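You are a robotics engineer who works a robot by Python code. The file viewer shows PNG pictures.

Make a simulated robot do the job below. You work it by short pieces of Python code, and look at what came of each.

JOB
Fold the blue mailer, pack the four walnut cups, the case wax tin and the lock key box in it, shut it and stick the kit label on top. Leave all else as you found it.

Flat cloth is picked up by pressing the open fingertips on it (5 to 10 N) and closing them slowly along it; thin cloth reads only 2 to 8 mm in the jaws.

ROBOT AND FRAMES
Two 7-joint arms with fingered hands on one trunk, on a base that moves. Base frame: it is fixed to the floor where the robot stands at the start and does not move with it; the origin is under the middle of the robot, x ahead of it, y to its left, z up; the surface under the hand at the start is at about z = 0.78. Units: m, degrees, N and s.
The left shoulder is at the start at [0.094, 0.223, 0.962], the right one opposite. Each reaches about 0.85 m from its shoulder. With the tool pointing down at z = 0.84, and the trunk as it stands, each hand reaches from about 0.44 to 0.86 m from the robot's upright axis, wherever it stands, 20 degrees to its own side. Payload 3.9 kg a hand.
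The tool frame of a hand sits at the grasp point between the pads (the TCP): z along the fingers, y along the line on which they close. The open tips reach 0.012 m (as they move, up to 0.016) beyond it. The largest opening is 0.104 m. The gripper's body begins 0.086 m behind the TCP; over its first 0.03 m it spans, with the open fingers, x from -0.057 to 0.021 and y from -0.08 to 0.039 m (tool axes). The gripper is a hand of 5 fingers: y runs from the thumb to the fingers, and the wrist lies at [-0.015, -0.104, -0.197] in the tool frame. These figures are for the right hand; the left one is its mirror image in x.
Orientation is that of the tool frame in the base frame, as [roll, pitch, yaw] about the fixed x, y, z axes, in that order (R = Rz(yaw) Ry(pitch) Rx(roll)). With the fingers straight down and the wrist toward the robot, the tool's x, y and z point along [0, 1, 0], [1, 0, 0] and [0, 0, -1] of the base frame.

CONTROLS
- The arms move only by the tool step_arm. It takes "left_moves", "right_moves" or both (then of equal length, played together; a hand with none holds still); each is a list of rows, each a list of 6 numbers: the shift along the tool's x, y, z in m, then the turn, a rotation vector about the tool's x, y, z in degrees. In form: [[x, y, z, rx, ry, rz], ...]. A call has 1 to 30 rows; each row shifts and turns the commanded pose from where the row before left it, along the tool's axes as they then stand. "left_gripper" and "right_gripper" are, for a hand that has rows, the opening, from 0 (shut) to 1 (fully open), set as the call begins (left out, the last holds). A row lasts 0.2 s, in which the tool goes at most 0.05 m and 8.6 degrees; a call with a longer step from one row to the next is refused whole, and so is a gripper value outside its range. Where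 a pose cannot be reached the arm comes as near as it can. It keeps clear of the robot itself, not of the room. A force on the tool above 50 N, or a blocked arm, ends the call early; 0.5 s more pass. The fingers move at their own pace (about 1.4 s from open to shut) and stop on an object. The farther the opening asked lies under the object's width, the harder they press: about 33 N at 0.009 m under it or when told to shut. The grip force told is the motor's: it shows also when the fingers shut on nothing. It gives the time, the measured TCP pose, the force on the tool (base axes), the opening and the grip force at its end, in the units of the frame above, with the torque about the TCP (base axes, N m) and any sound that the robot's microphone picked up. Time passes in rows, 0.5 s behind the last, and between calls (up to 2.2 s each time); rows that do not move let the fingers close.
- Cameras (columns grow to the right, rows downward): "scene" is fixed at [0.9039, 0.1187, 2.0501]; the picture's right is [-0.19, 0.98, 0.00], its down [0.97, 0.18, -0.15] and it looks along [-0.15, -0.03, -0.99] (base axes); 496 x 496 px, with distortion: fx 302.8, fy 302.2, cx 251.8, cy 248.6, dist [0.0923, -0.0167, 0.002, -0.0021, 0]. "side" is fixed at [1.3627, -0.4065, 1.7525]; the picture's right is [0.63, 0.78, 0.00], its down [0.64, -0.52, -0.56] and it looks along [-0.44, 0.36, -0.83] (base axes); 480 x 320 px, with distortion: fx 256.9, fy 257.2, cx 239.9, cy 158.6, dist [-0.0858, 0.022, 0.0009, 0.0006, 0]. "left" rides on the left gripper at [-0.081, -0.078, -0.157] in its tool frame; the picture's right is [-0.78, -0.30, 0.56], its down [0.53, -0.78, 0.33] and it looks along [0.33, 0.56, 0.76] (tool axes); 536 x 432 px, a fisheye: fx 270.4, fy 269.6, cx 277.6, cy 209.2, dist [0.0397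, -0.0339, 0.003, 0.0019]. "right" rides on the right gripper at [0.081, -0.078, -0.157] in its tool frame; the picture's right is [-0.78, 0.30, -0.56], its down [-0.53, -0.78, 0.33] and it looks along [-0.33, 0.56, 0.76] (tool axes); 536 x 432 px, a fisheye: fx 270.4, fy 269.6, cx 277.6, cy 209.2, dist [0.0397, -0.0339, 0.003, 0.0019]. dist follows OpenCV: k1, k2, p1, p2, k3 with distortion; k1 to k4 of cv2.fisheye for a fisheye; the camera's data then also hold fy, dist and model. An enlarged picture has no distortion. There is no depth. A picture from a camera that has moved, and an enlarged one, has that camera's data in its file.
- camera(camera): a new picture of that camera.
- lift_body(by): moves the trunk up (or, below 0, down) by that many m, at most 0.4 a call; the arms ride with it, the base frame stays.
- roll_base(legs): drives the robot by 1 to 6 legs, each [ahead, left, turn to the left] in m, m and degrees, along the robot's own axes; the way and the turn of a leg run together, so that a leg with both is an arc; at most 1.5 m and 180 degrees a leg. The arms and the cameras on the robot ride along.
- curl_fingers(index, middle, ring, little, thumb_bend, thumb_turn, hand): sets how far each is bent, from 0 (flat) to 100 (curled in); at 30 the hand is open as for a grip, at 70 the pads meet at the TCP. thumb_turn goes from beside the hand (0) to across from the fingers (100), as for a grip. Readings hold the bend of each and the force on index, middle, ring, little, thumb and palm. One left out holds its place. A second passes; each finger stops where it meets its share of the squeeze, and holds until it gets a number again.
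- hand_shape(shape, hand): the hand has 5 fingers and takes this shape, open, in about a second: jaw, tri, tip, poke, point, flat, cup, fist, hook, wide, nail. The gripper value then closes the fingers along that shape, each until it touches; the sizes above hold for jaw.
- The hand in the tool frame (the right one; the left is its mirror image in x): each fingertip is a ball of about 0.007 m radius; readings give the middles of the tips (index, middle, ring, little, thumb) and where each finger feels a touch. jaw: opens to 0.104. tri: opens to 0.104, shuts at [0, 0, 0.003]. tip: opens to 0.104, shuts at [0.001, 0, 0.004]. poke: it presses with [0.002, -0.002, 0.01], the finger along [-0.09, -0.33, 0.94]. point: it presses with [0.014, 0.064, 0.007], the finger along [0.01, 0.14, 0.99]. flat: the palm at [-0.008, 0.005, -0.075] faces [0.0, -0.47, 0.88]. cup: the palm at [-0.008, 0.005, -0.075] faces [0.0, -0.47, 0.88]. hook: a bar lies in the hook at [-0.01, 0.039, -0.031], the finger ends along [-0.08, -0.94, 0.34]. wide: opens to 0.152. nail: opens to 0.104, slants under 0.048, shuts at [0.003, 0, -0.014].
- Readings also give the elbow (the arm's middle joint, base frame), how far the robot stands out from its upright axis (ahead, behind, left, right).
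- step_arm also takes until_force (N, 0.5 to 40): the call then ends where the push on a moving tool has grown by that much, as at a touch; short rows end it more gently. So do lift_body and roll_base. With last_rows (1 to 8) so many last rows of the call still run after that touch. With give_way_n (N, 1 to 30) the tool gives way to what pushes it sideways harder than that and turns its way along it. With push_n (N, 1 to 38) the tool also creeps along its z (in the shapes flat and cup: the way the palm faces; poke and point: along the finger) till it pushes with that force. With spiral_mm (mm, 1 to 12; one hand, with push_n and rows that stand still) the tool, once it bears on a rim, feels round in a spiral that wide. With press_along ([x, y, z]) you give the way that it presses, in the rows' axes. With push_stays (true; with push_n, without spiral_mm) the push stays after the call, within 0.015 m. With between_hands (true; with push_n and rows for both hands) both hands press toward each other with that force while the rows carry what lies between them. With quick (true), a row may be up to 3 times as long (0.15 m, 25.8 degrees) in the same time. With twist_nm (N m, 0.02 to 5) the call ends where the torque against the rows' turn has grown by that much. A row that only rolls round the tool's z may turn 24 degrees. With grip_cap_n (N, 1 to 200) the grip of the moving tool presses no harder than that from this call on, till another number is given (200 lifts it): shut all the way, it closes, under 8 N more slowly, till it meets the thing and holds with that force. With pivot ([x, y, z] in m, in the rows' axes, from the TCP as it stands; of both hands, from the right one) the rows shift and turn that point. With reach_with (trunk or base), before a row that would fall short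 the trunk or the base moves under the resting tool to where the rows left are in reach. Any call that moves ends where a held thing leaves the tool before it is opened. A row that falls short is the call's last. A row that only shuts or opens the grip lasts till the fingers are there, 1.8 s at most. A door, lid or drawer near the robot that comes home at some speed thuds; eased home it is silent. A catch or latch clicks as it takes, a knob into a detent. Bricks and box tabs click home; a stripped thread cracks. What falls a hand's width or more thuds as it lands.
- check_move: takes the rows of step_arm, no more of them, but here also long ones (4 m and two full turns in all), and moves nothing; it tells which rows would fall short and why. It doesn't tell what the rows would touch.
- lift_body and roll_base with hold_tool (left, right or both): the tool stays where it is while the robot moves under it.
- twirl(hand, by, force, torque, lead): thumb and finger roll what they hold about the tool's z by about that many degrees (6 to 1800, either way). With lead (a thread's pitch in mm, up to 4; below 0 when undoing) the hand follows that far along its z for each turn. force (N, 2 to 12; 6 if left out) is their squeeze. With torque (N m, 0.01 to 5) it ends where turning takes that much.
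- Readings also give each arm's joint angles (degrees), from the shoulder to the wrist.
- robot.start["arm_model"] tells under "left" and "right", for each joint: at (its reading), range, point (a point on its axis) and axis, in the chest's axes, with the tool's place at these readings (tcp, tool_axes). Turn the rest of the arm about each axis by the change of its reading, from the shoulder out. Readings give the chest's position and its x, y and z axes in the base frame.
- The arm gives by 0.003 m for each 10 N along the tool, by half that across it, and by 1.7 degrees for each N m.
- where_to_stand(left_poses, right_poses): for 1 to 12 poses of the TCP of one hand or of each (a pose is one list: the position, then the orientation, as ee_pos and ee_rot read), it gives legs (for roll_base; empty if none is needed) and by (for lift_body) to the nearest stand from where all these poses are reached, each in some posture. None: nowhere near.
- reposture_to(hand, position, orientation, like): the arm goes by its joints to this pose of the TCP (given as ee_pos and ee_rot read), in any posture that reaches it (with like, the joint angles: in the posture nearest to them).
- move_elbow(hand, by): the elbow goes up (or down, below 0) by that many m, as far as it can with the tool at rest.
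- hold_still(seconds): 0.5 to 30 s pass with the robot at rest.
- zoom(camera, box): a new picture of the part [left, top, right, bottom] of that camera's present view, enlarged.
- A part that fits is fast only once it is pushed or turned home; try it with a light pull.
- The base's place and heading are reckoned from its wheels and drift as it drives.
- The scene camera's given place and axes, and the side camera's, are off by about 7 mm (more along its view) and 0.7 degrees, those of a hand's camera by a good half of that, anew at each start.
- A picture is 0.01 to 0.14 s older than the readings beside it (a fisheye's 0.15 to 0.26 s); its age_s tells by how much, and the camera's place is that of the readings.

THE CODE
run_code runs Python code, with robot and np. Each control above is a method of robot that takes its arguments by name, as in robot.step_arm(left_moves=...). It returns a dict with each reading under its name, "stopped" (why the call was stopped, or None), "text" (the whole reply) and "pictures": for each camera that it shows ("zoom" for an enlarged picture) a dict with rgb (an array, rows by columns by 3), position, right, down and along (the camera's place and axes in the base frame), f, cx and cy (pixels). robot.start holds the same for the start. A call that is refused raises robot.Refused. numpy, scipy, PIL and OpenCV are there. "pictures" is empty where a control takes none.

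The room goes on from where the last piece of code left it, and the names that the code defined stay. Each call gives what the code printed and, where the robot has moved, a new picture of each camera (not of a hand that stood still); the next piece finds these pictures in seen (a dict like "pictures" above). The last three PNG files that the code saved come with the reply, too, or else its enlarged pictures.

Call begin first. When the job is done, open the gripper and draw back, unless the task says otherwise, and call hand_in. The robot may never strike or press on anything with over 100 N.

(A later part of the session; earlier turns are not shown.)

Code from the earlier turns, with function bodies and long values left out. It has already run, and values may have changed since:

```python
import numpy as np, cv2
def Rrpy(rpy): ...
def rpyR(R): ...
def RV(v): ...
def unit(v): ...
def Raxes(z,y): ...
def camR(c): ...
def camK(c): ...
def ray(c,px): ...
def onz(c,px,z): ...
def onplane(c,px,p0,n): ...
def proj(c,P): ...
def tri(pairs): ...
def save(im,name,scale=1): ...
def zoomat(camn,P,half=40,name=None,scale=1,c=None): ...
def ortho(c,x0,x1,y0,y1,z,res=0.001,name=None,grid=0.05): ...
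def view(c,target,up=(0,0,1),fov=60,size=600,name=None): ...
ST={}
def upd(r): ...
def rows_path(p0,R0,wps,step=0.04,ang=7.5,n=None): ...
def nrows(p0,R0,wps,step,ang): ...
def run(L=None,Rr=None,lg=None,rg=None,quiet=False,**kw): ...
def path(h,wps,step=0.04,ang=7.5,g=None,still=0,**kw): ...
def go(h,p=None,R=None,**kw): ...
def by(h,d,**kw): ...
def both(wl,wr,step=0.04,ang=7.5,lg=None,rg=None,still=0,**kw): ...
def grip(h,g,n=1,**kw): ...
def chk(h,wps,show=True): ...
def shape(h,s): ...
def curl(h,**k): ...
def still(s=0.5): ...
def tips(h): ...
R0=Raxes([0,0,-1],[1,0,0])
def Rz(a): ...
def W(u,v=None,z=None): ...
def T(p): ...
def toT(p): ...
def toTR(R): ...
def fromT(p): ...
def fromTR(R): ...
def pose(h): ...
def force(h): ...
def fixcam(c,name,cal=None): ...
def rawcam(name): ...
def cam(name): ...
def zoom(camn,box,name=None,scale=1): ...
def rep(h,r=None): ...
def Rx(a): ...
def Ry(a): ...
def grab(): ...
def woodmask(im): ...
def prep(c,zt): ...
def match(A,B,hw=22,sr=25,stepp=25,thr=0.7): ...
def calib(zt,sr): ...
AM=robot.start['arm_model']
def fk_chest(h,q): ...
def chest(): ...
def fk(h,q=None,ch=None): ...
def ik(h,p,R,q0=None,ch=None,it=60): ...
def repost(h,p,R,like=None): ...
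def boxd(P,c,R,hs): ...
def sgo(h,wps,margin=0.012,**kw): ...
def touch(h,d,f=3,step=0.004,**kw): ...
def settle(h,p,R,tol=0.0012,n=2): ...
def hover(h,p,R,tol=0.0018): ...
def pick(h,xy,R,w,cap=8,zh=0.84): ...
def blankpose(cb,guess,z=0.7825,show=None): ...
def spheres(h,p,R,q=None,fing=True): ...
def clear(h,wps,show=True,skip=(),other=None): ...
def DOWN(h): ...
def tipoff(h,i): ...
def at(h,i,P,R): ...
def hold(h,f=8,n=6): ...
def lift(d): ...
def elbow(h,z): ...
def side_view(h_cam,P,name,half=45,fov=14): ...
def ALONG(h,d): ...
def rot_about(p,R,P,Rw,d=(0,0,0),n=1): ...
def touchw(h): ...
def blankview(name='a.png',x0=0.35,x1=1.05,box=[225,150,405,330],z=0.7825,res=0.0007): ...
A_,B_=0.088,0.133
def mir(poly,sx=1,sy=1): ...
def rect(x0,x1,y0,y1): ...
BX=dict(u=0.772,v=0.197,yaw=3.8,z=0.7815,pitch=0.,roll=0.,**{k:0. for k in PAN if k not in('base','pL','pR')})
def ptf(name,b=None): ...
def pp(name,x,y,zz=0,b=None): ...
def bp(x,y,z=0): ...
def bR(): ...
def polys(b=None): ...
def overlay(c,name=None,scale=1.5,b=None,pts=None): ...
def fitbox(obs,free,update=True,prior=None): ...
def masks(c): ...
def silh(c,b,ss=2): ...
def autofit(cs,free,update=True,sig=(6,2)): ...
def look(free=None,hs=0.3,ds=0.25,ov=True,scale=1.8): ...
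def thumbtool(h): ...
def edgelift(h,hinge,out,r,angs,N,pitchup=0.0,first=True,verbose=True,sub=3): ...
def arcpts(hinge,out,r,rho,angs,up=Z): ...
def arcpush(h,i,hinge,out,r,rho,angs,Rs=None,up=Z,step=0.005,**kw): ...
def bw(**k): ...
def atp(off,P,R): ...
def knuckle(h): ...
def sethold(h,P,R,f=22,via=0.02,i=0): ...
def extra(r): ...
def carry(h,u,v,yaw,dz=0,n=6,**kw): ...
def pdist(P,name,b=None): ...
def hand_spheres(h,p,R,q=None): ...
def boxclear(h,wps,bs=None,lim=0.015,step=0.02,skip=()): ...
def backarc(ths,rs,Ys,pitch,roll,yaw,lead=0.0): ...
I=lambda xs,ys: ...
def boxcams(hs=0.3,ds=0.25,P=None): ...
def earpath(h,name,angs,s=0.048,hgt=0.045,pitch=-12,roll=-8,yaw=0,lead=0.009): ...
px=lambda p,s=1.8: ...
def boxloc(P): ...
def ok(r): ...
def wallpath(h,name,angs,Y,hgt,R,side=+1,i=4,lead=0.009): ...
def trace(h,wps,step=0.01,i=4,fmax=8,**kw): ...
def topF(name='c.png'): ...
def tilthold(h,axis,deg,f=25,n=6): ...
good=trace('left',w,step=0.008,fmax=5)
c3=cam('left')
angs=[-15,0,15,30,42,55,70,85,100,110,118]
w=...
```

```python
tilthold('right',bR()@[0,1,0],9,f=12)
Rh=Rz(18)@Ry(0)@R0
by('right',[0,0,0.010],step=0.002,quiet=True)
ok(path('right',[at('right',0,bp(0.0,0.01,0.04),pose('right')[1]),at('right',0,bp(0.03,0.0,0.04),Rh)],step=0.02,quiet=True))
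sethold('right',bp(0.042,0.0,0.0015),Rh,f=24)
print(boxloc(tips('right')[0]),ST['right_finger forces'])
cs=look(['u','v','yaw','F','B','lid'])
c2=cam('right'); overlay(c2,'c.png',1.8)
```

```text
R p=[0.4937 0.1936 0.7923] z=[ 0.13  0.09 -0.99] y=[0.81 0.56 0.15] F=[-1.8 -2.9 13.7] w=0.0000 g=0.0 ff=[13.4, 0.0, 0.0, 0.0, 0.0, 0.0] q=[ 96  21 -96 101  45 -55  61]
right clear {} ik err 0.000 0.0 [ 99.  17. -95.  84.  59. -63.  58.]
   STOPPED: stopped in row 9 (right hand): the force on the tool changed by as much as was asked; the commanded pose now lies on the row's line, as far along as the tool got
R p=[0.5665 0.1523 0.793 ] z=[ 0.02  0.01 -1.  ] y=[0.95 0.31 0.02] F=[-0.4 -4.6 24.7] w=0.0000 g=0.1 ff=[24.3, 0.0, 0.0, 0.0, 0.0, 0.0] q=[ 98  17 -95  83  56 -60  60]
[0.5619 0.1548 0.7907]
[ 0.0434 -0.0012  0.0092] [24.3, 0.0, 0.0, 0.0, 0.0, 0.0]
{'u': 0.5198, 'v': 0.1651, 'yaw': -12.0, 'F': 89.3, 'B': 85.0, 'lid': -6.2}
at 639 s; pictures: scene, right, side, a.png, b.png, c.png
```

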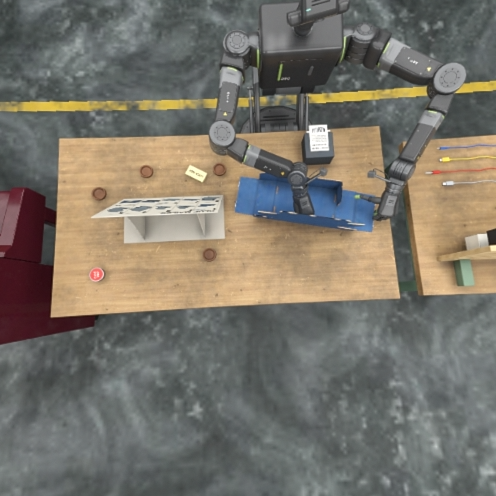

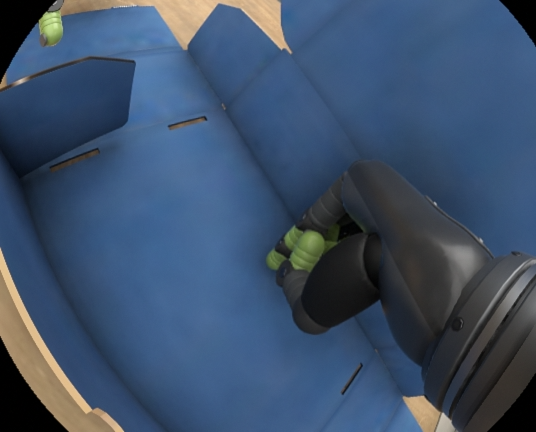

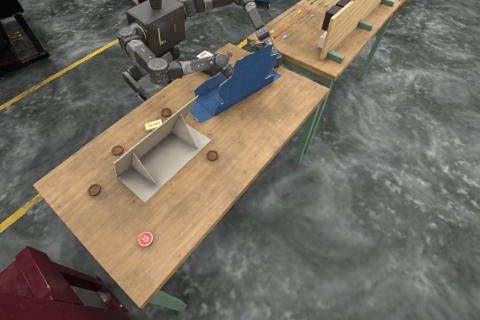

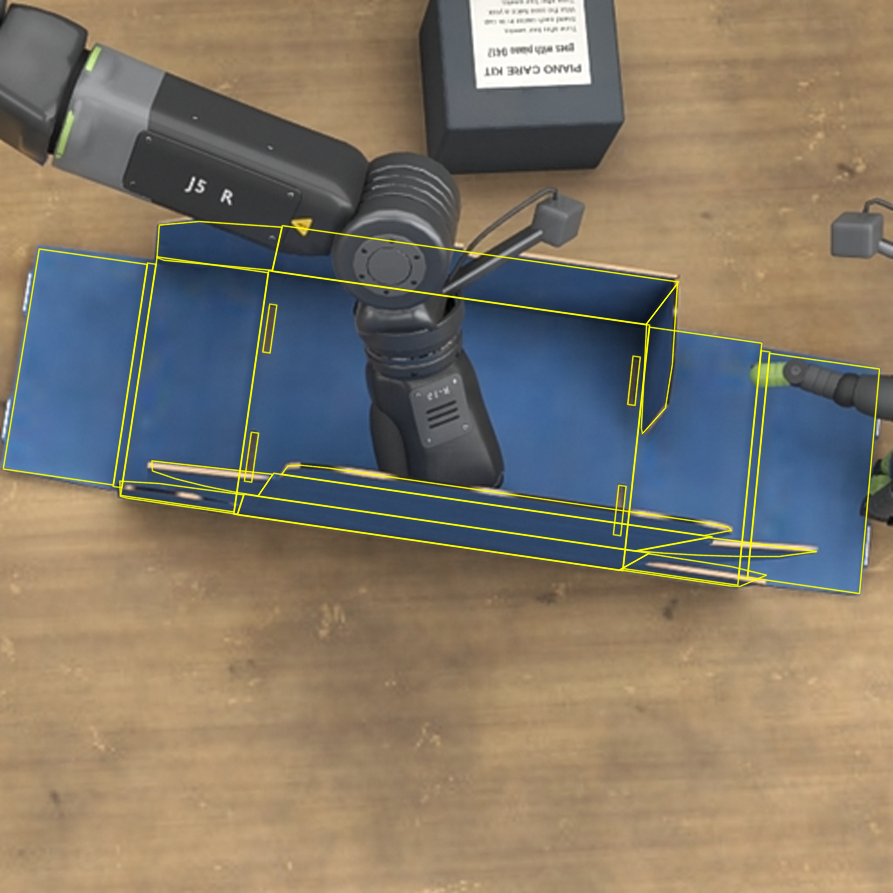

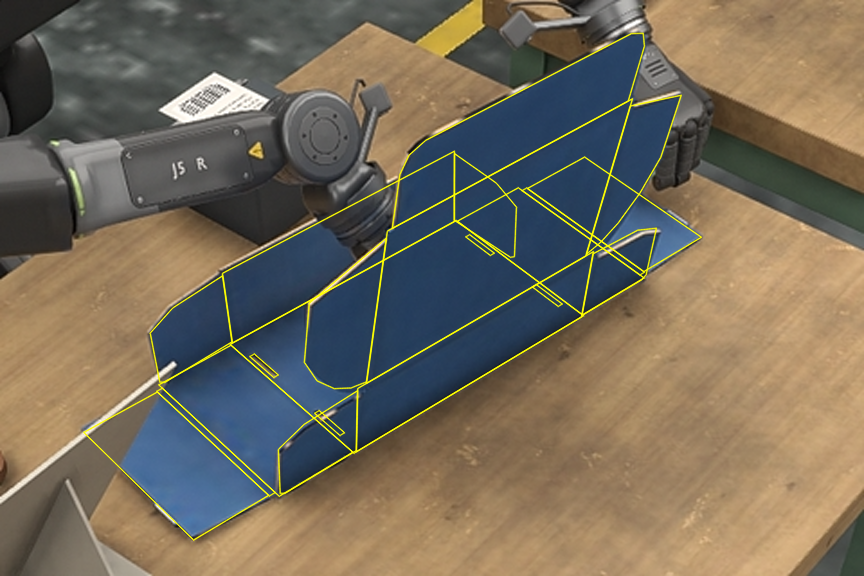

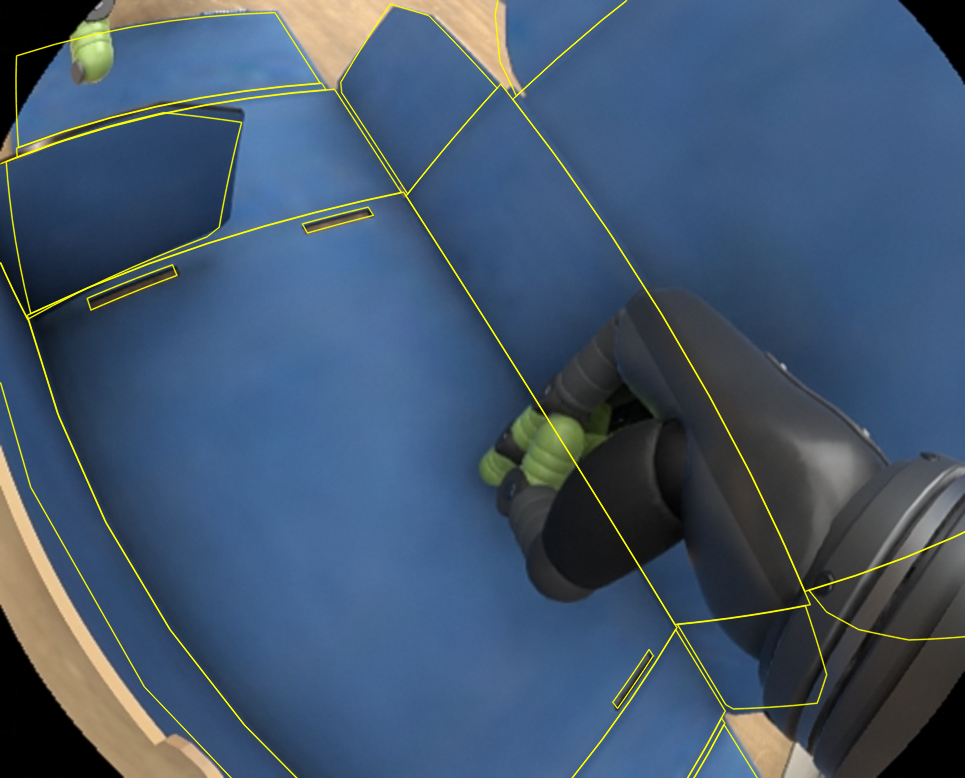

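```python
BX.update(F=86)
tilthold('right',bR()@[0,1,0],2.5,f=24,n=3)
angs=[-28,-12,3,18,30,42,55,70,85,100,110,118]
w,bs=earpath('left','eBL',angs,s=0.055,hgt=0.042,pitch=-12,roll=-9,yaw=12)
R1=w[0][1]; pre=[at('left',4,bp(0.0,0.24,0.048),R1),at('left',4,bp(0.125,0.24,0.045),R1)]
m=clear('left',pre+w); boxclear('left',pre+w,[BX]*2+bs); chk('left',pre+w[:1]); assert m>0.015
```

```text
R p=[0.5662 0.1534 0.7928] z=[-0.02  0.02 -1.  ] y=[ 0.95  0.3  -0.02] F=[-2.5 -3.9 24.9] w=0.0000 g=0.0 ff=[24.9, 0.1, 0.1, 0.0, 0.0, 0.1] q=[ 98  16 -94  81  60 -61  56]
left clear {'nb': (0.04, 'palm'), 'table': (0.022, 'thumb')} ik err 0.001 0.1 [ 107.   39. -121.   80.   51.  -28.   76.]
left box {'eBL:tip': (-0.008, 2), 'eBL:thumb': (-0.01, 3), 'dL:cam': (0.01, 2)}
every row is in reach
left fingertips at the last pose, as now bent (base frame): [[0.616, 0.556, 0.819], [0.611, 0.57, 0.817], [0.604, 0.584, 0.819], [0.6, 0.596, 0.822], [0.59, 0.456, 0.82]]
at 641 s; pictures: scene, side
```

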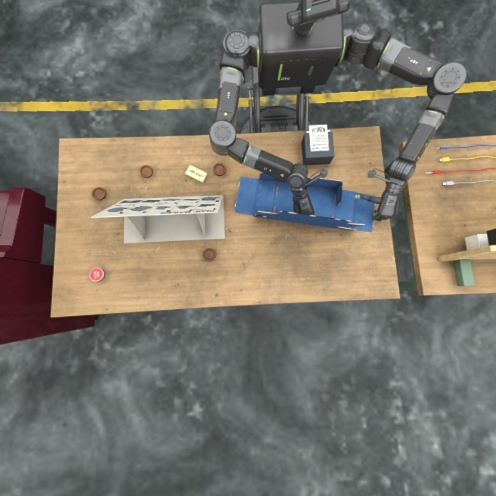

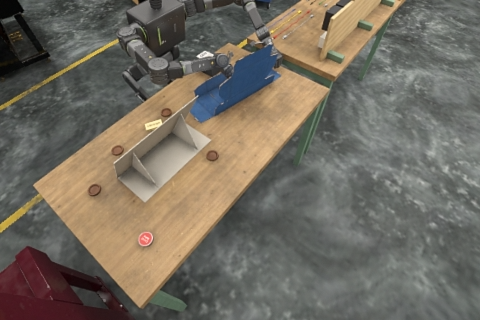

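```python
angs=[-20,-5,10,22,32,42,55,70,85,100,110,118]
w,bs=earpath('left','eBL',angs,s=0.055,hgt=0.042,pitch=-12,roll=-9,yaw=12)
ok(path('left',pre,step=0.025,quiet=True))
good=trace('left',w,step=0.008,fmax=5)
if good:
    still(5.0); print(force('left')@bR()); BX['eBL']=118
    c=topF('a.png')
    w,bs=earpath('left','eBL',[100,80,65],s=0.055,hgt=0.042,pitch=-12,roll=-9,yaw=12)
    trace('left',w,step=0.01,fmax=5)
    ok(path('left',[at('left',4,bp(0.04,0.20,0.048),w[0][1])],step=0.02,quiet=True)); BX['eBL']=88
c2=cam('right'); overlay(c2,'c.png',1.8); rep('right')
```

```text
tip [0.1174 0.1799 0.0383] F [ 0.3 -0.1 -0.4] ff [0.1, 0.0, 0.0, 0.1, 0.1, 0.0]
tip [0.1057 0.1854 0.0409] F [-0.1 -0.7  0.4] ff [0.0, 0.1, 0.0, 0.1, 0.3, 0.0]
tip [0.0903 0.1854 0.0417] F [ 0.1 -0.4 -0.1] ff [0.0, 0.1, 0.0, 0.1, 0.7, 0.1]
tip [0.081  0.1845 0.0431] F [0.8 0.6 1.8] ff [0.0, 0.0, 0.0, 0.0, 1.0, 0.0]
tip [0.0743 0.1795 0.0433] F [0.8 0.2 0.1] ff [0.0, 0.1, 0.1, 0.0, 0.9, 0.0]
tip [0.0652 0.1784 0.0431] F [ 0.6 -0.   0.4] ff [0.0, 0.0, 0.1, 0.1, 1.1, 0.0]
tip [0.0544 0.1685 0.0452] F [ 0.   1.8 -0.8] ff [0.0, 0.1, 0.0, 0.0, 1.1, 0.0]
tip [0.0434 0.158  0.0451] F [ 0.4  0.3 -0.3] ff [0.0, 0.0, 0.0, 0.0, 1.0, 0.0]
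tip [0.0383 0.1419 0.0449] F [-0.4 -0.2  0.4] ff [0.0, 0.0, 0.1, 0.0, 0.5, 0.0]
tip [0.036  0.1289 0.046 ] F [ 0.7  1.1 -0.5] ff [0.0, 0.1, 0.0, 0.1, 0.7, 0.0]
tip [0.0374 0.1205 0.0454] F [-0.1  0.4  0. ] ff [0.0, 0.0, 0.0, 0.0, 0.6, 0.0]
tip [0.0398 0.1105 0.0451] F [-0.7  0.9  0.7] ff [0.1, 0.0, 0.0, 0.0, 0.7, 0.0]
[-0.0678  1.4019 -0.5   ]
tip [0.0377 0.1315 0.0458] F [-0.1 -1.  -0.2] ff [0.0, 0.0, 0.0, 0.0, 0.0, 0.0]
tip [0.0403 0.1483 0.0453] F [0.2 0.6 0.1] ff [0.0, 0.0, 0.0, 0.0, 0.1, 0.0]
tip [0.0451 0.1622 0.0469] F [-0.5  0.5 -0.7] ff [0.0, 0.0, 0.0, 0.0, 0.1, 0.1]
R p=[0.5623 0.1545 0.7947] z=[-0.03  0.02 -1.  ] y=[ 0.95  0.31 -0.02] F=[-9.3 -4.  24.5] w=0.0000 g=0.0 ff=[25.1, 0.0, 0.1, 0.0, 0.0, 0.1] q=[ 97  16 -94  82  59 -61  57]
at 667 s; pictures: scene, left, side, a.png, c.png
```

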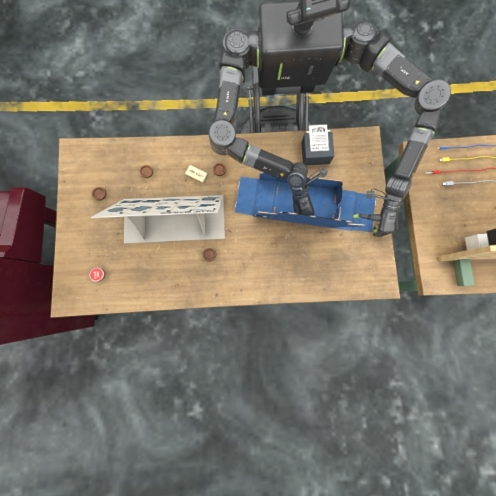

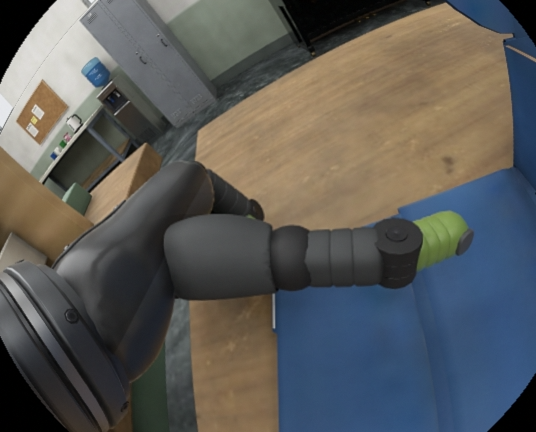

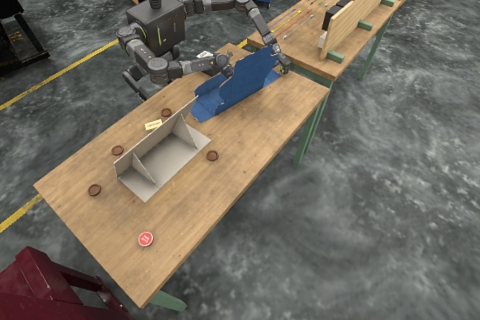

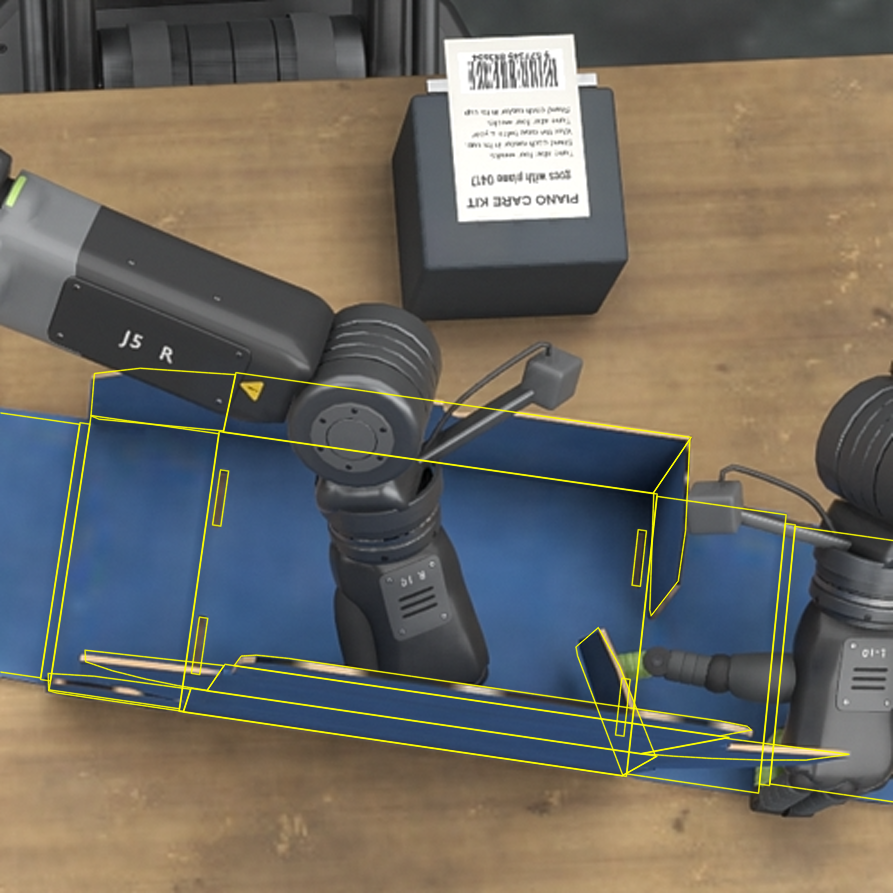

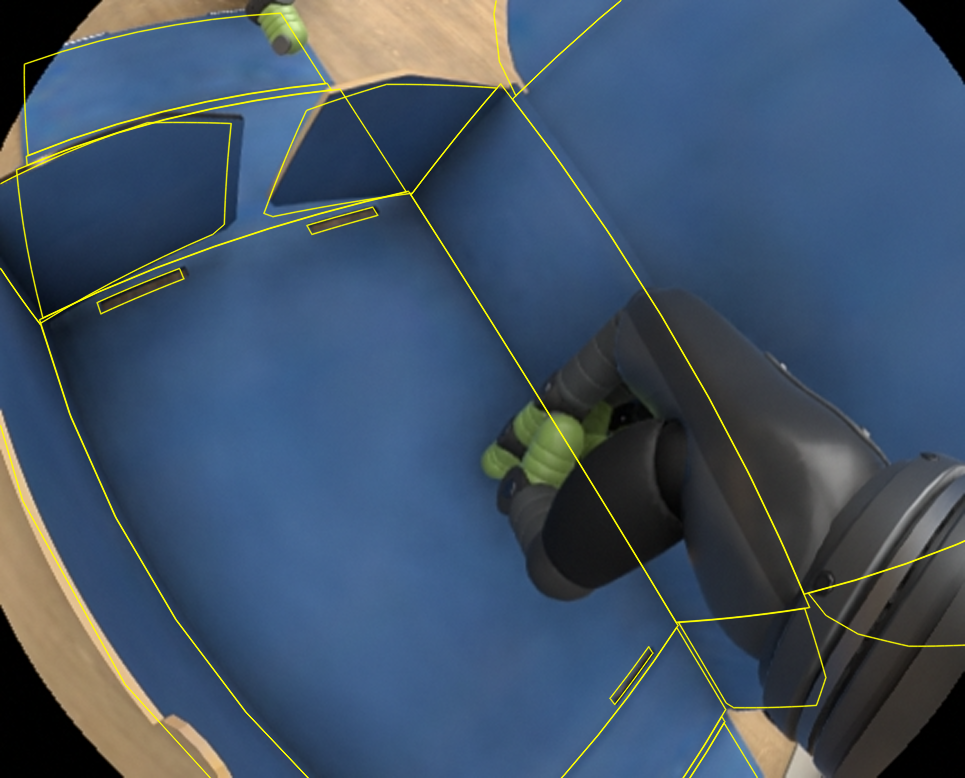

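```python
BX.update(eBL=82)
print(AM['left']['range'], chest()[0])
q0=np.array(ST['left_joint angles']); print(q0)
def iktest(h,P,R,seeds=12):
    rg=np.array(AM[h]['range']); out=[]; rs=np.random.RandomState(0)
    for k in range(seeds):
        s=np.array(ST[h+'_joint angles']) if k==0 else np.clip(np.array(ST[h+'_joint angles'])+rs.randn(7)*35,rg[:,0],rg[:,1])
        q,e1,e2=ik(h,P,R,s,it=80)
        if e1<0.002 and e2<1: out.append((round(float(np.minimum(q-rg[:,0],rg[:,1]-q).min())),q.round(),round(float(fk(h,q)[2][3][2]),2),k))
    out.sort(key=lambda o:-o[0]); return out[:2]
for yw in(-102,-90,-75):
  for P in ([0.58,0.43,0.79],[0.545,0.29,0.82],[0.535,0.27,0.9]):
    print(yw,P,iktest('left',P,Rz(yw)@Ry(-6)@R0))
```

```text
[[-66.0, 170.0], [-23.0, 147.0], [-147.0, 147.0], [2.0, 144.0], [-164.0, 164.0], [-115.0, 115.0], [-172.0, 172.0]] [-0.0282  0.1356  1.0477]
[ 106.9   43.9 -121.7   70.7   74.2  -20.1   49. ]
-102 [0.58, 0.43, 0.79] []
-102 [0.545, 0.29, 0.82] [(33, array([ 97.,  31., -90.,  54., 131., -80., -84.]), 1.02, 0), (33, array([ 96.,  31., -89.,  54., 131., -80., -84.]), 1.02, 6)]
-102 [0.535, 0.27, 0.9] [(31, array([102.,  31., -85.,  58., 130., -84., -74.]), 1.05, 6), (30, array([105.,  31., -90.,  58., 134., -82., -76.]), 1.06, 0)]
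-90 [0.58, 0.43, 0.79] [(25, array([ 93.,  31., -88.,  27., 132., -88., -97.]), 1.01, 0), (25, array([ 91.,  31., -77.,  27., 122., -90., -96.]), 1.0, 3)]
-90 [0.545, 0.29, 0.82] [(42, array([ 91.,  36., -79.,  64., 120., -73., -68.]), 1.0, 3), (42, array([ 92.,  36., -82.,  64., 122., -72., -69.]), 1.01, 11)]
-90 [0.535, 0.27, 0.9] [(39, array([100.,  36., -80.,  68., 123., -76., -60.]), 1.04, 11), (38, array([ 98.,  36., -77.,  68., 120., -77., -59.]), 1.03, 3)]
-75 [0.58, 0.43, 0.79] [(41, array([ 88.,  42., -77.,  49., 122., -74., -76.]), 0.99, 3), (41, array([ 89.,  42., -79.,  49., 123., -74., -77.]), 0.99, 11)]
-75 [0.545, 0.29, 0.82] [(50, array([ 85.,  41., -70.,  75., 107., -65., -48.]), 0.98, 2), (50, array([ 90.,  42., -80.,  75., 114., -61., -50.]), 1.0, 3)]
-75 [0.535, 0.27, 0.9] [(49, array([ 98.,  41., -78.,  79., 113., -66., -41.]), 1.03, 3), (47, array([102.,  42., -84.,  79., 117., -63., -43.]), 1.05, 6)]
at 667 s; pictures: none, as the robot has not moved
```

```python
p,R=pose('left')
ok(path('left',[(p+bR()@[-0.06,0.03,0.0],R),(p+bR()@[-0.09,0.05,0.10],R)],quiet=True))
by('right',[0,0,0.010],step=0.002,quiet=True)
ok(path('right',[at('right',0,bp(0.02,0.0,0.04),pose('right')[1])],step=0.02,quiet=True))
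Rh=Rz(30)@Ry(-3)@R0
w=[at('right',0,bp(-0.005,-0.085,0.04),Rh),at('right',0,bp(-0.005,-0.085,0.009),Rh)]
clear('right',w); boxclear('right',w,BX,skip=('base',))
sethold('right',bp(-0.005,-0.085,0.0015),Rh,f=24)
thumbtool('left'); print(np.array(ST['left_fingertips']))
RL=Rz(-86)@Ry(-6)@R0
tp=at('left',4,bp(-0.012,0.31,0.06),RL)
print(iktest('left',*tp)); print(iktest('left',*at('left',4,bp(-0.012,0.31,0.008),RL)))
clear('left',[tp]); boxclear('left',[tp],BX); r=chk('left',[tp])
```

```text
right clear {} ik err 0.000 0.0 [ 96.  37. -94. 107.  54. -56.  51.]
right box {}
right clear {} ik err 0.000 0.0 [ 97.  37. -94. 107.  56. -56.  51.]
   STOPPED: stopped in row 8 (right hand): the force on the tool changed by as much as was asked; the commanded pose now lies on the row's line, as far along as the tool got
R p=[0.4992 0.0833 0.7943] z=[ 0.06  0.04 -1.  ] y=[0.86 0.5  0.07] F=[-0.2 -2.1 24.2] w=0.0000 g=0.1 ff=[24.7, 0.1, 0.0, 0.0, 0.1, 0.0] q=[ 96  36 -95 107  53 -55  53]
[0.4951 0.0842 0.7921]
[[-0.0035 -0.0155 -0.0396]
 [ 0.0091 -0.0038 -0.0468]
 [ 0.0255 -0.0067 -0.056 ]
 [ 0.0364 -0.0075 -0.0617]
 [-0.001  -0.0311 -0.0141]]
[(30, array([ 99.,  38., -91.,  39., 134., -85., -88.]), 1.03, 11), (29, array([ 97.,  38., -88.,  39., 131., -86., -88.]), 1.03, 3)]
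[(31, array([ 93.,  37., -90.,  36., 133., -82., -93.]), 1.0, 3), (29, array([ 88.,  36., -74.,  36., 121., -86., -90.]), 0.99, 2)]
left clear {} ik err 0.000 0.0 [100.  38. -94.  39. 136. -84. -89.]
left box {}
every row is in reach
left fingertips at the last pose, as now bent (base frame): [[0.45, 0.577, 0.868], [0.466, 0.57, 0.878], [0.48, 0.579, 0.886], [0.49, 0.584, 0.892], [0.449, 0.59, 0.843]]
at 682 s; pictures: scene, right, left, side
```

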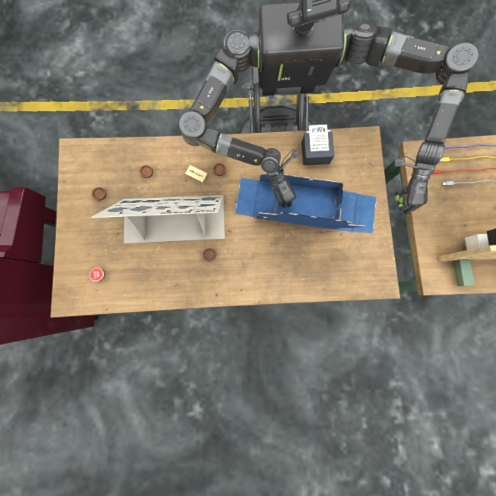

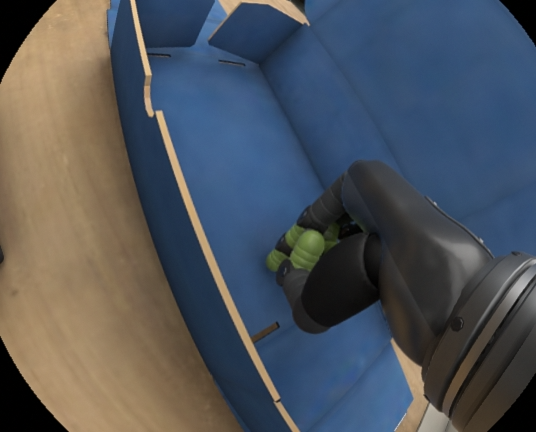

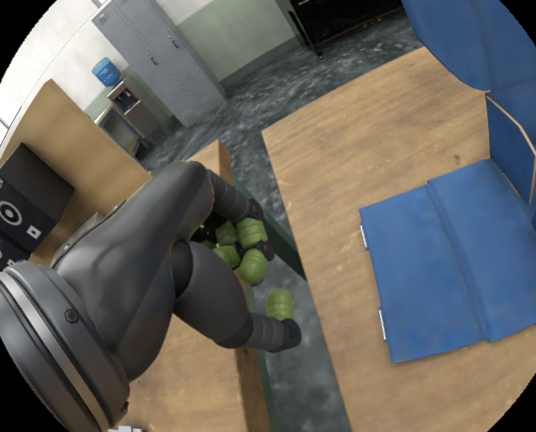

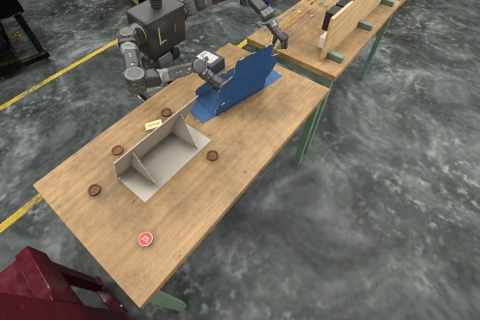

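```python
ok(sgo('left',[at('left',4,bp(-0.012,0.315,0.09),RL),at('left',4,bp(-0.012,0.312,0.03),RL)],still=1))
cs=look(['u','v','yaw','B','lid'])
c3=cam('left'); overlay(c3,'c.png',1.8)
```

```text
left clear {} ik err 0.000 0.0 [ 97.  37. -94.  37. 137. -83. -92.]
L p=[0.5778 0.4402 0.8013] z=[ 0.01 -0.11 -0.99] y=[ 0.07 -0.99  0.11] F=[ 0.7 -0.3  0.7] w=0.0137 g=0.0 ff=[0.1, 0.1, 0.0, 0.0, 0.2, 0.0] q=[ 97  38 -93  38 136 -83 -91]
{'u': 0.5244, 'v': 0.1652, 'yaw': -12.0, 'B': 85.1, 'lid': -5.7}
at 685 s; pictures: scene, left, side, a.png, b.png, c.png
```

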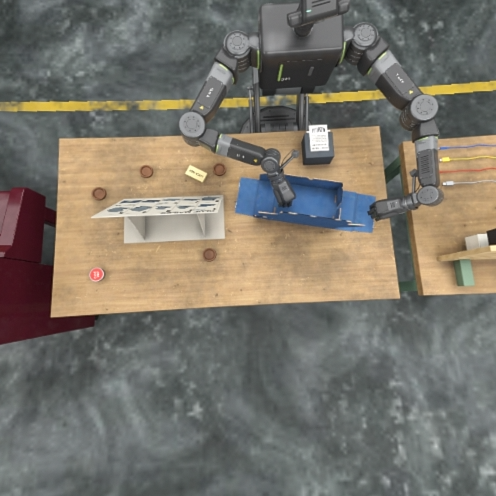

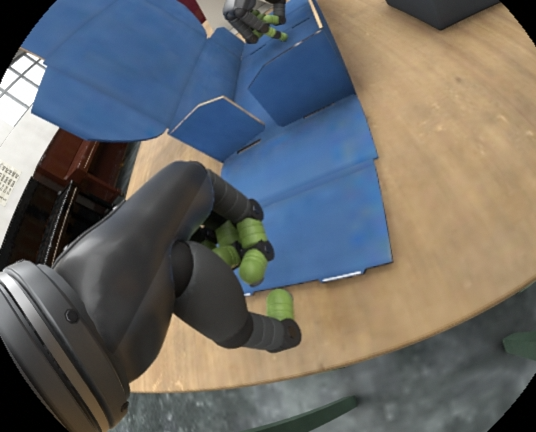

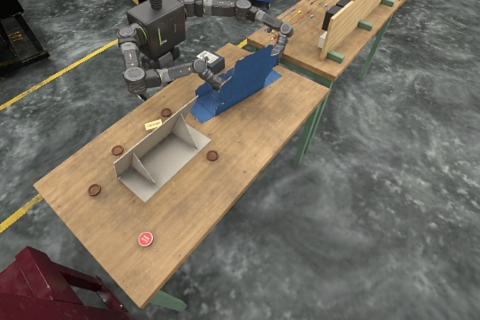

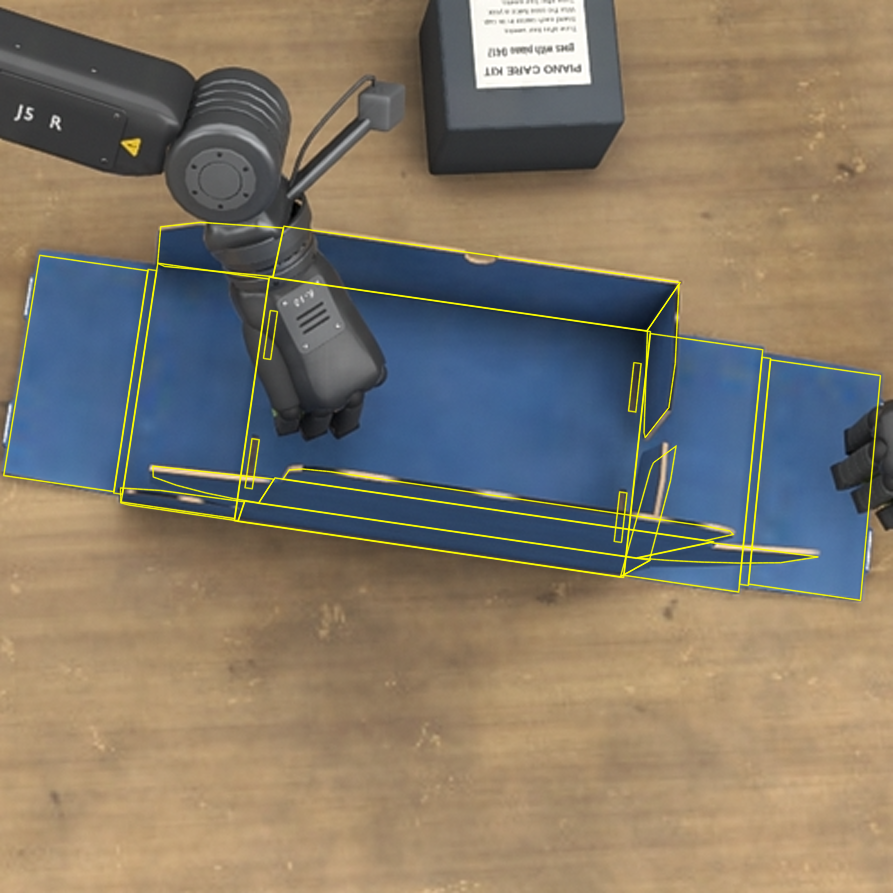

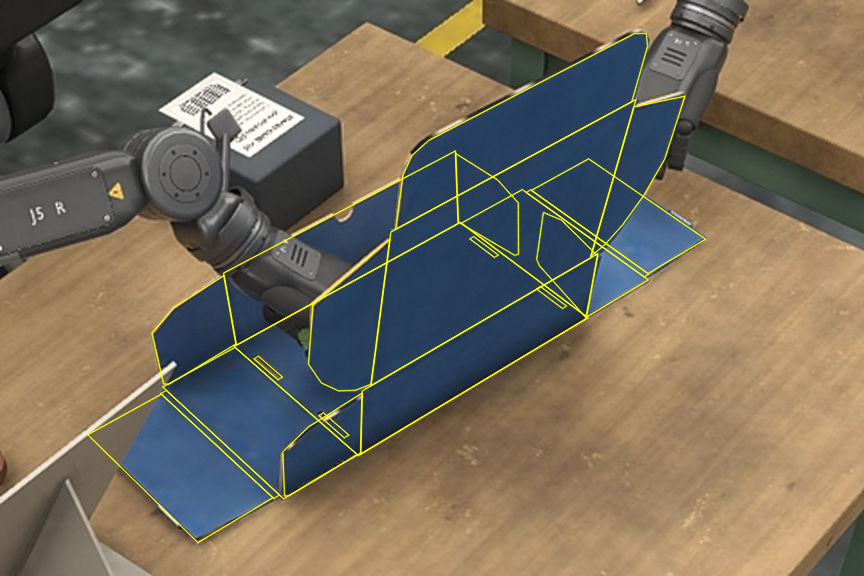

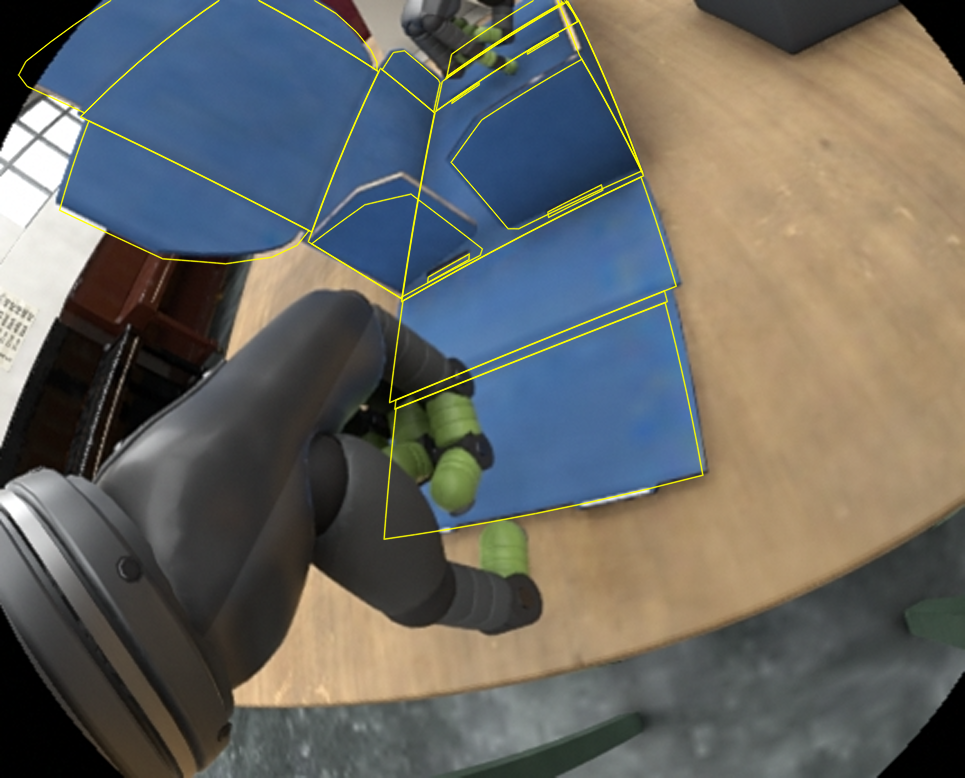

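```python
BX.update(eBL=87)
ok(path('left',[at('left',4,bp(-0.008,0.308,0.018),RL)],still=1,quiet=True))
r=touch('left',[0,0,-0.02],f=2,step=0.002); print(boxloc(tips('left')[4]),touchw('left')[4])
by('left',[0,0,0.0008],still=2); print(boxloc(tips('left')[4]))
out=bR()@[0,1,0]
g=edgelift('left',bp(0,B_,0),out,0.16,[3,7,12],4.5)
c3=cam('left'); overlay(c3,'c.png',1.8)
```

```text
STOPPED: stopped in row 9 (left hand): the force on the tool changed by as much as was asked; the commanded pose now lies on the row's line, as far along as the tool got
L p=[0.5823 0.4373 0.7771] z=[ 0.01 -0.1  -1.  ] y=[ 0.07 -0.99  0.1 ] F=[0.1 0.6 0.5] w=0.0137 g=0.4 ff=[0.0, 0.0, 0.0, 0.1, 0.5, 0.1] q=[ 94  35 -92  33 135 -83 -94]
[-0.0097  0.309   0.0065] [0.5831 0.4724 0.7811]
L p=[0.5818 0.4355 0.778 ] z=[ 0.01 -0.1  -1.  ] y=[ 0.07 -0.99  0.1 ] F=[-0.6  0.2 -0.1] w=0.0137 g=0.1 ff=[0.0, 0.0, 0.1, 0.1, 0.0, 0.1] q=[ 94  35 -92  34 135 -83 -94]
[-0.0098  0.3072  0.0074]
press [ 1.1  2.  -0.6] 2.7 [0.5723 0.4536 0.7816]
ang 3.0 r 0.1603 Frad 4.6 Ftan 0.24 ff 4.2 [-0.0071, -0.0286, -0.0075]
ang 6.6 r 0.1591 Frad 4.7 Ftan 0.64 ff 4.0 [-0.0074, -0.0281, -0.0073]
ang 12.6 r 0.1579 Frad 3.3 Ftan 0.75 ff 4.0 [-0.0072, -0.0285, -0.007]
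at 696 s; pictures: scene, left, side, c.png
```

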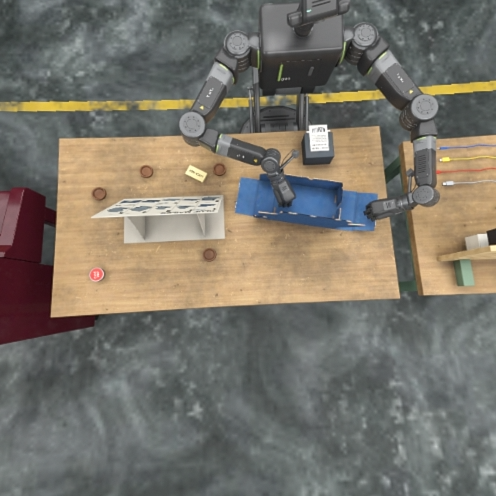

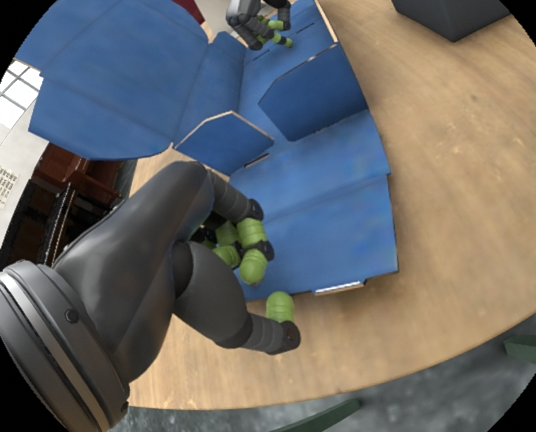

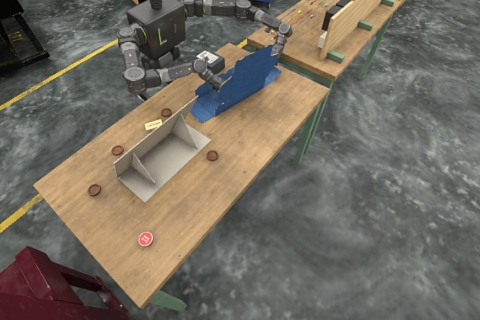

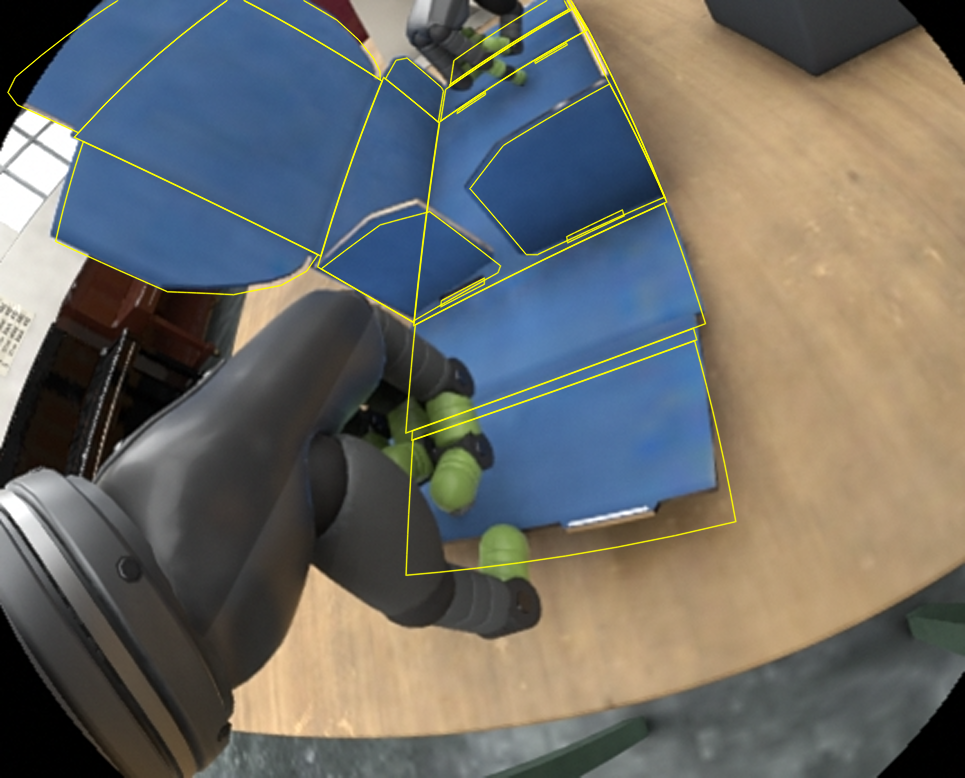

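```python
g=edgelift('left',bp(0,B_,0),out,0.157,[19,26,33],4.5,first=False)
if g: still(4)
BX.update(sL=20,iL=25)
c3=cam('left'); overlay(c3,'c.png',1.8); cs=look(['sL','iL'])
```

```text
ang 18.9 r 0.1571 Frad 4.1 Ftan 0.66 ff 4.0 [-0.007, -0.0275, -0.0066]
ang 27.3 r 0.1451 Frad -0.7 Ftan -0.27 ff 0.1 [-0.007, -0.0275, -0.0066]
slipped
{'sL': 3.3, 'iL': -5.4}
at 701 s; pictures: scene, left, side, c.png, a.png, b.png
```

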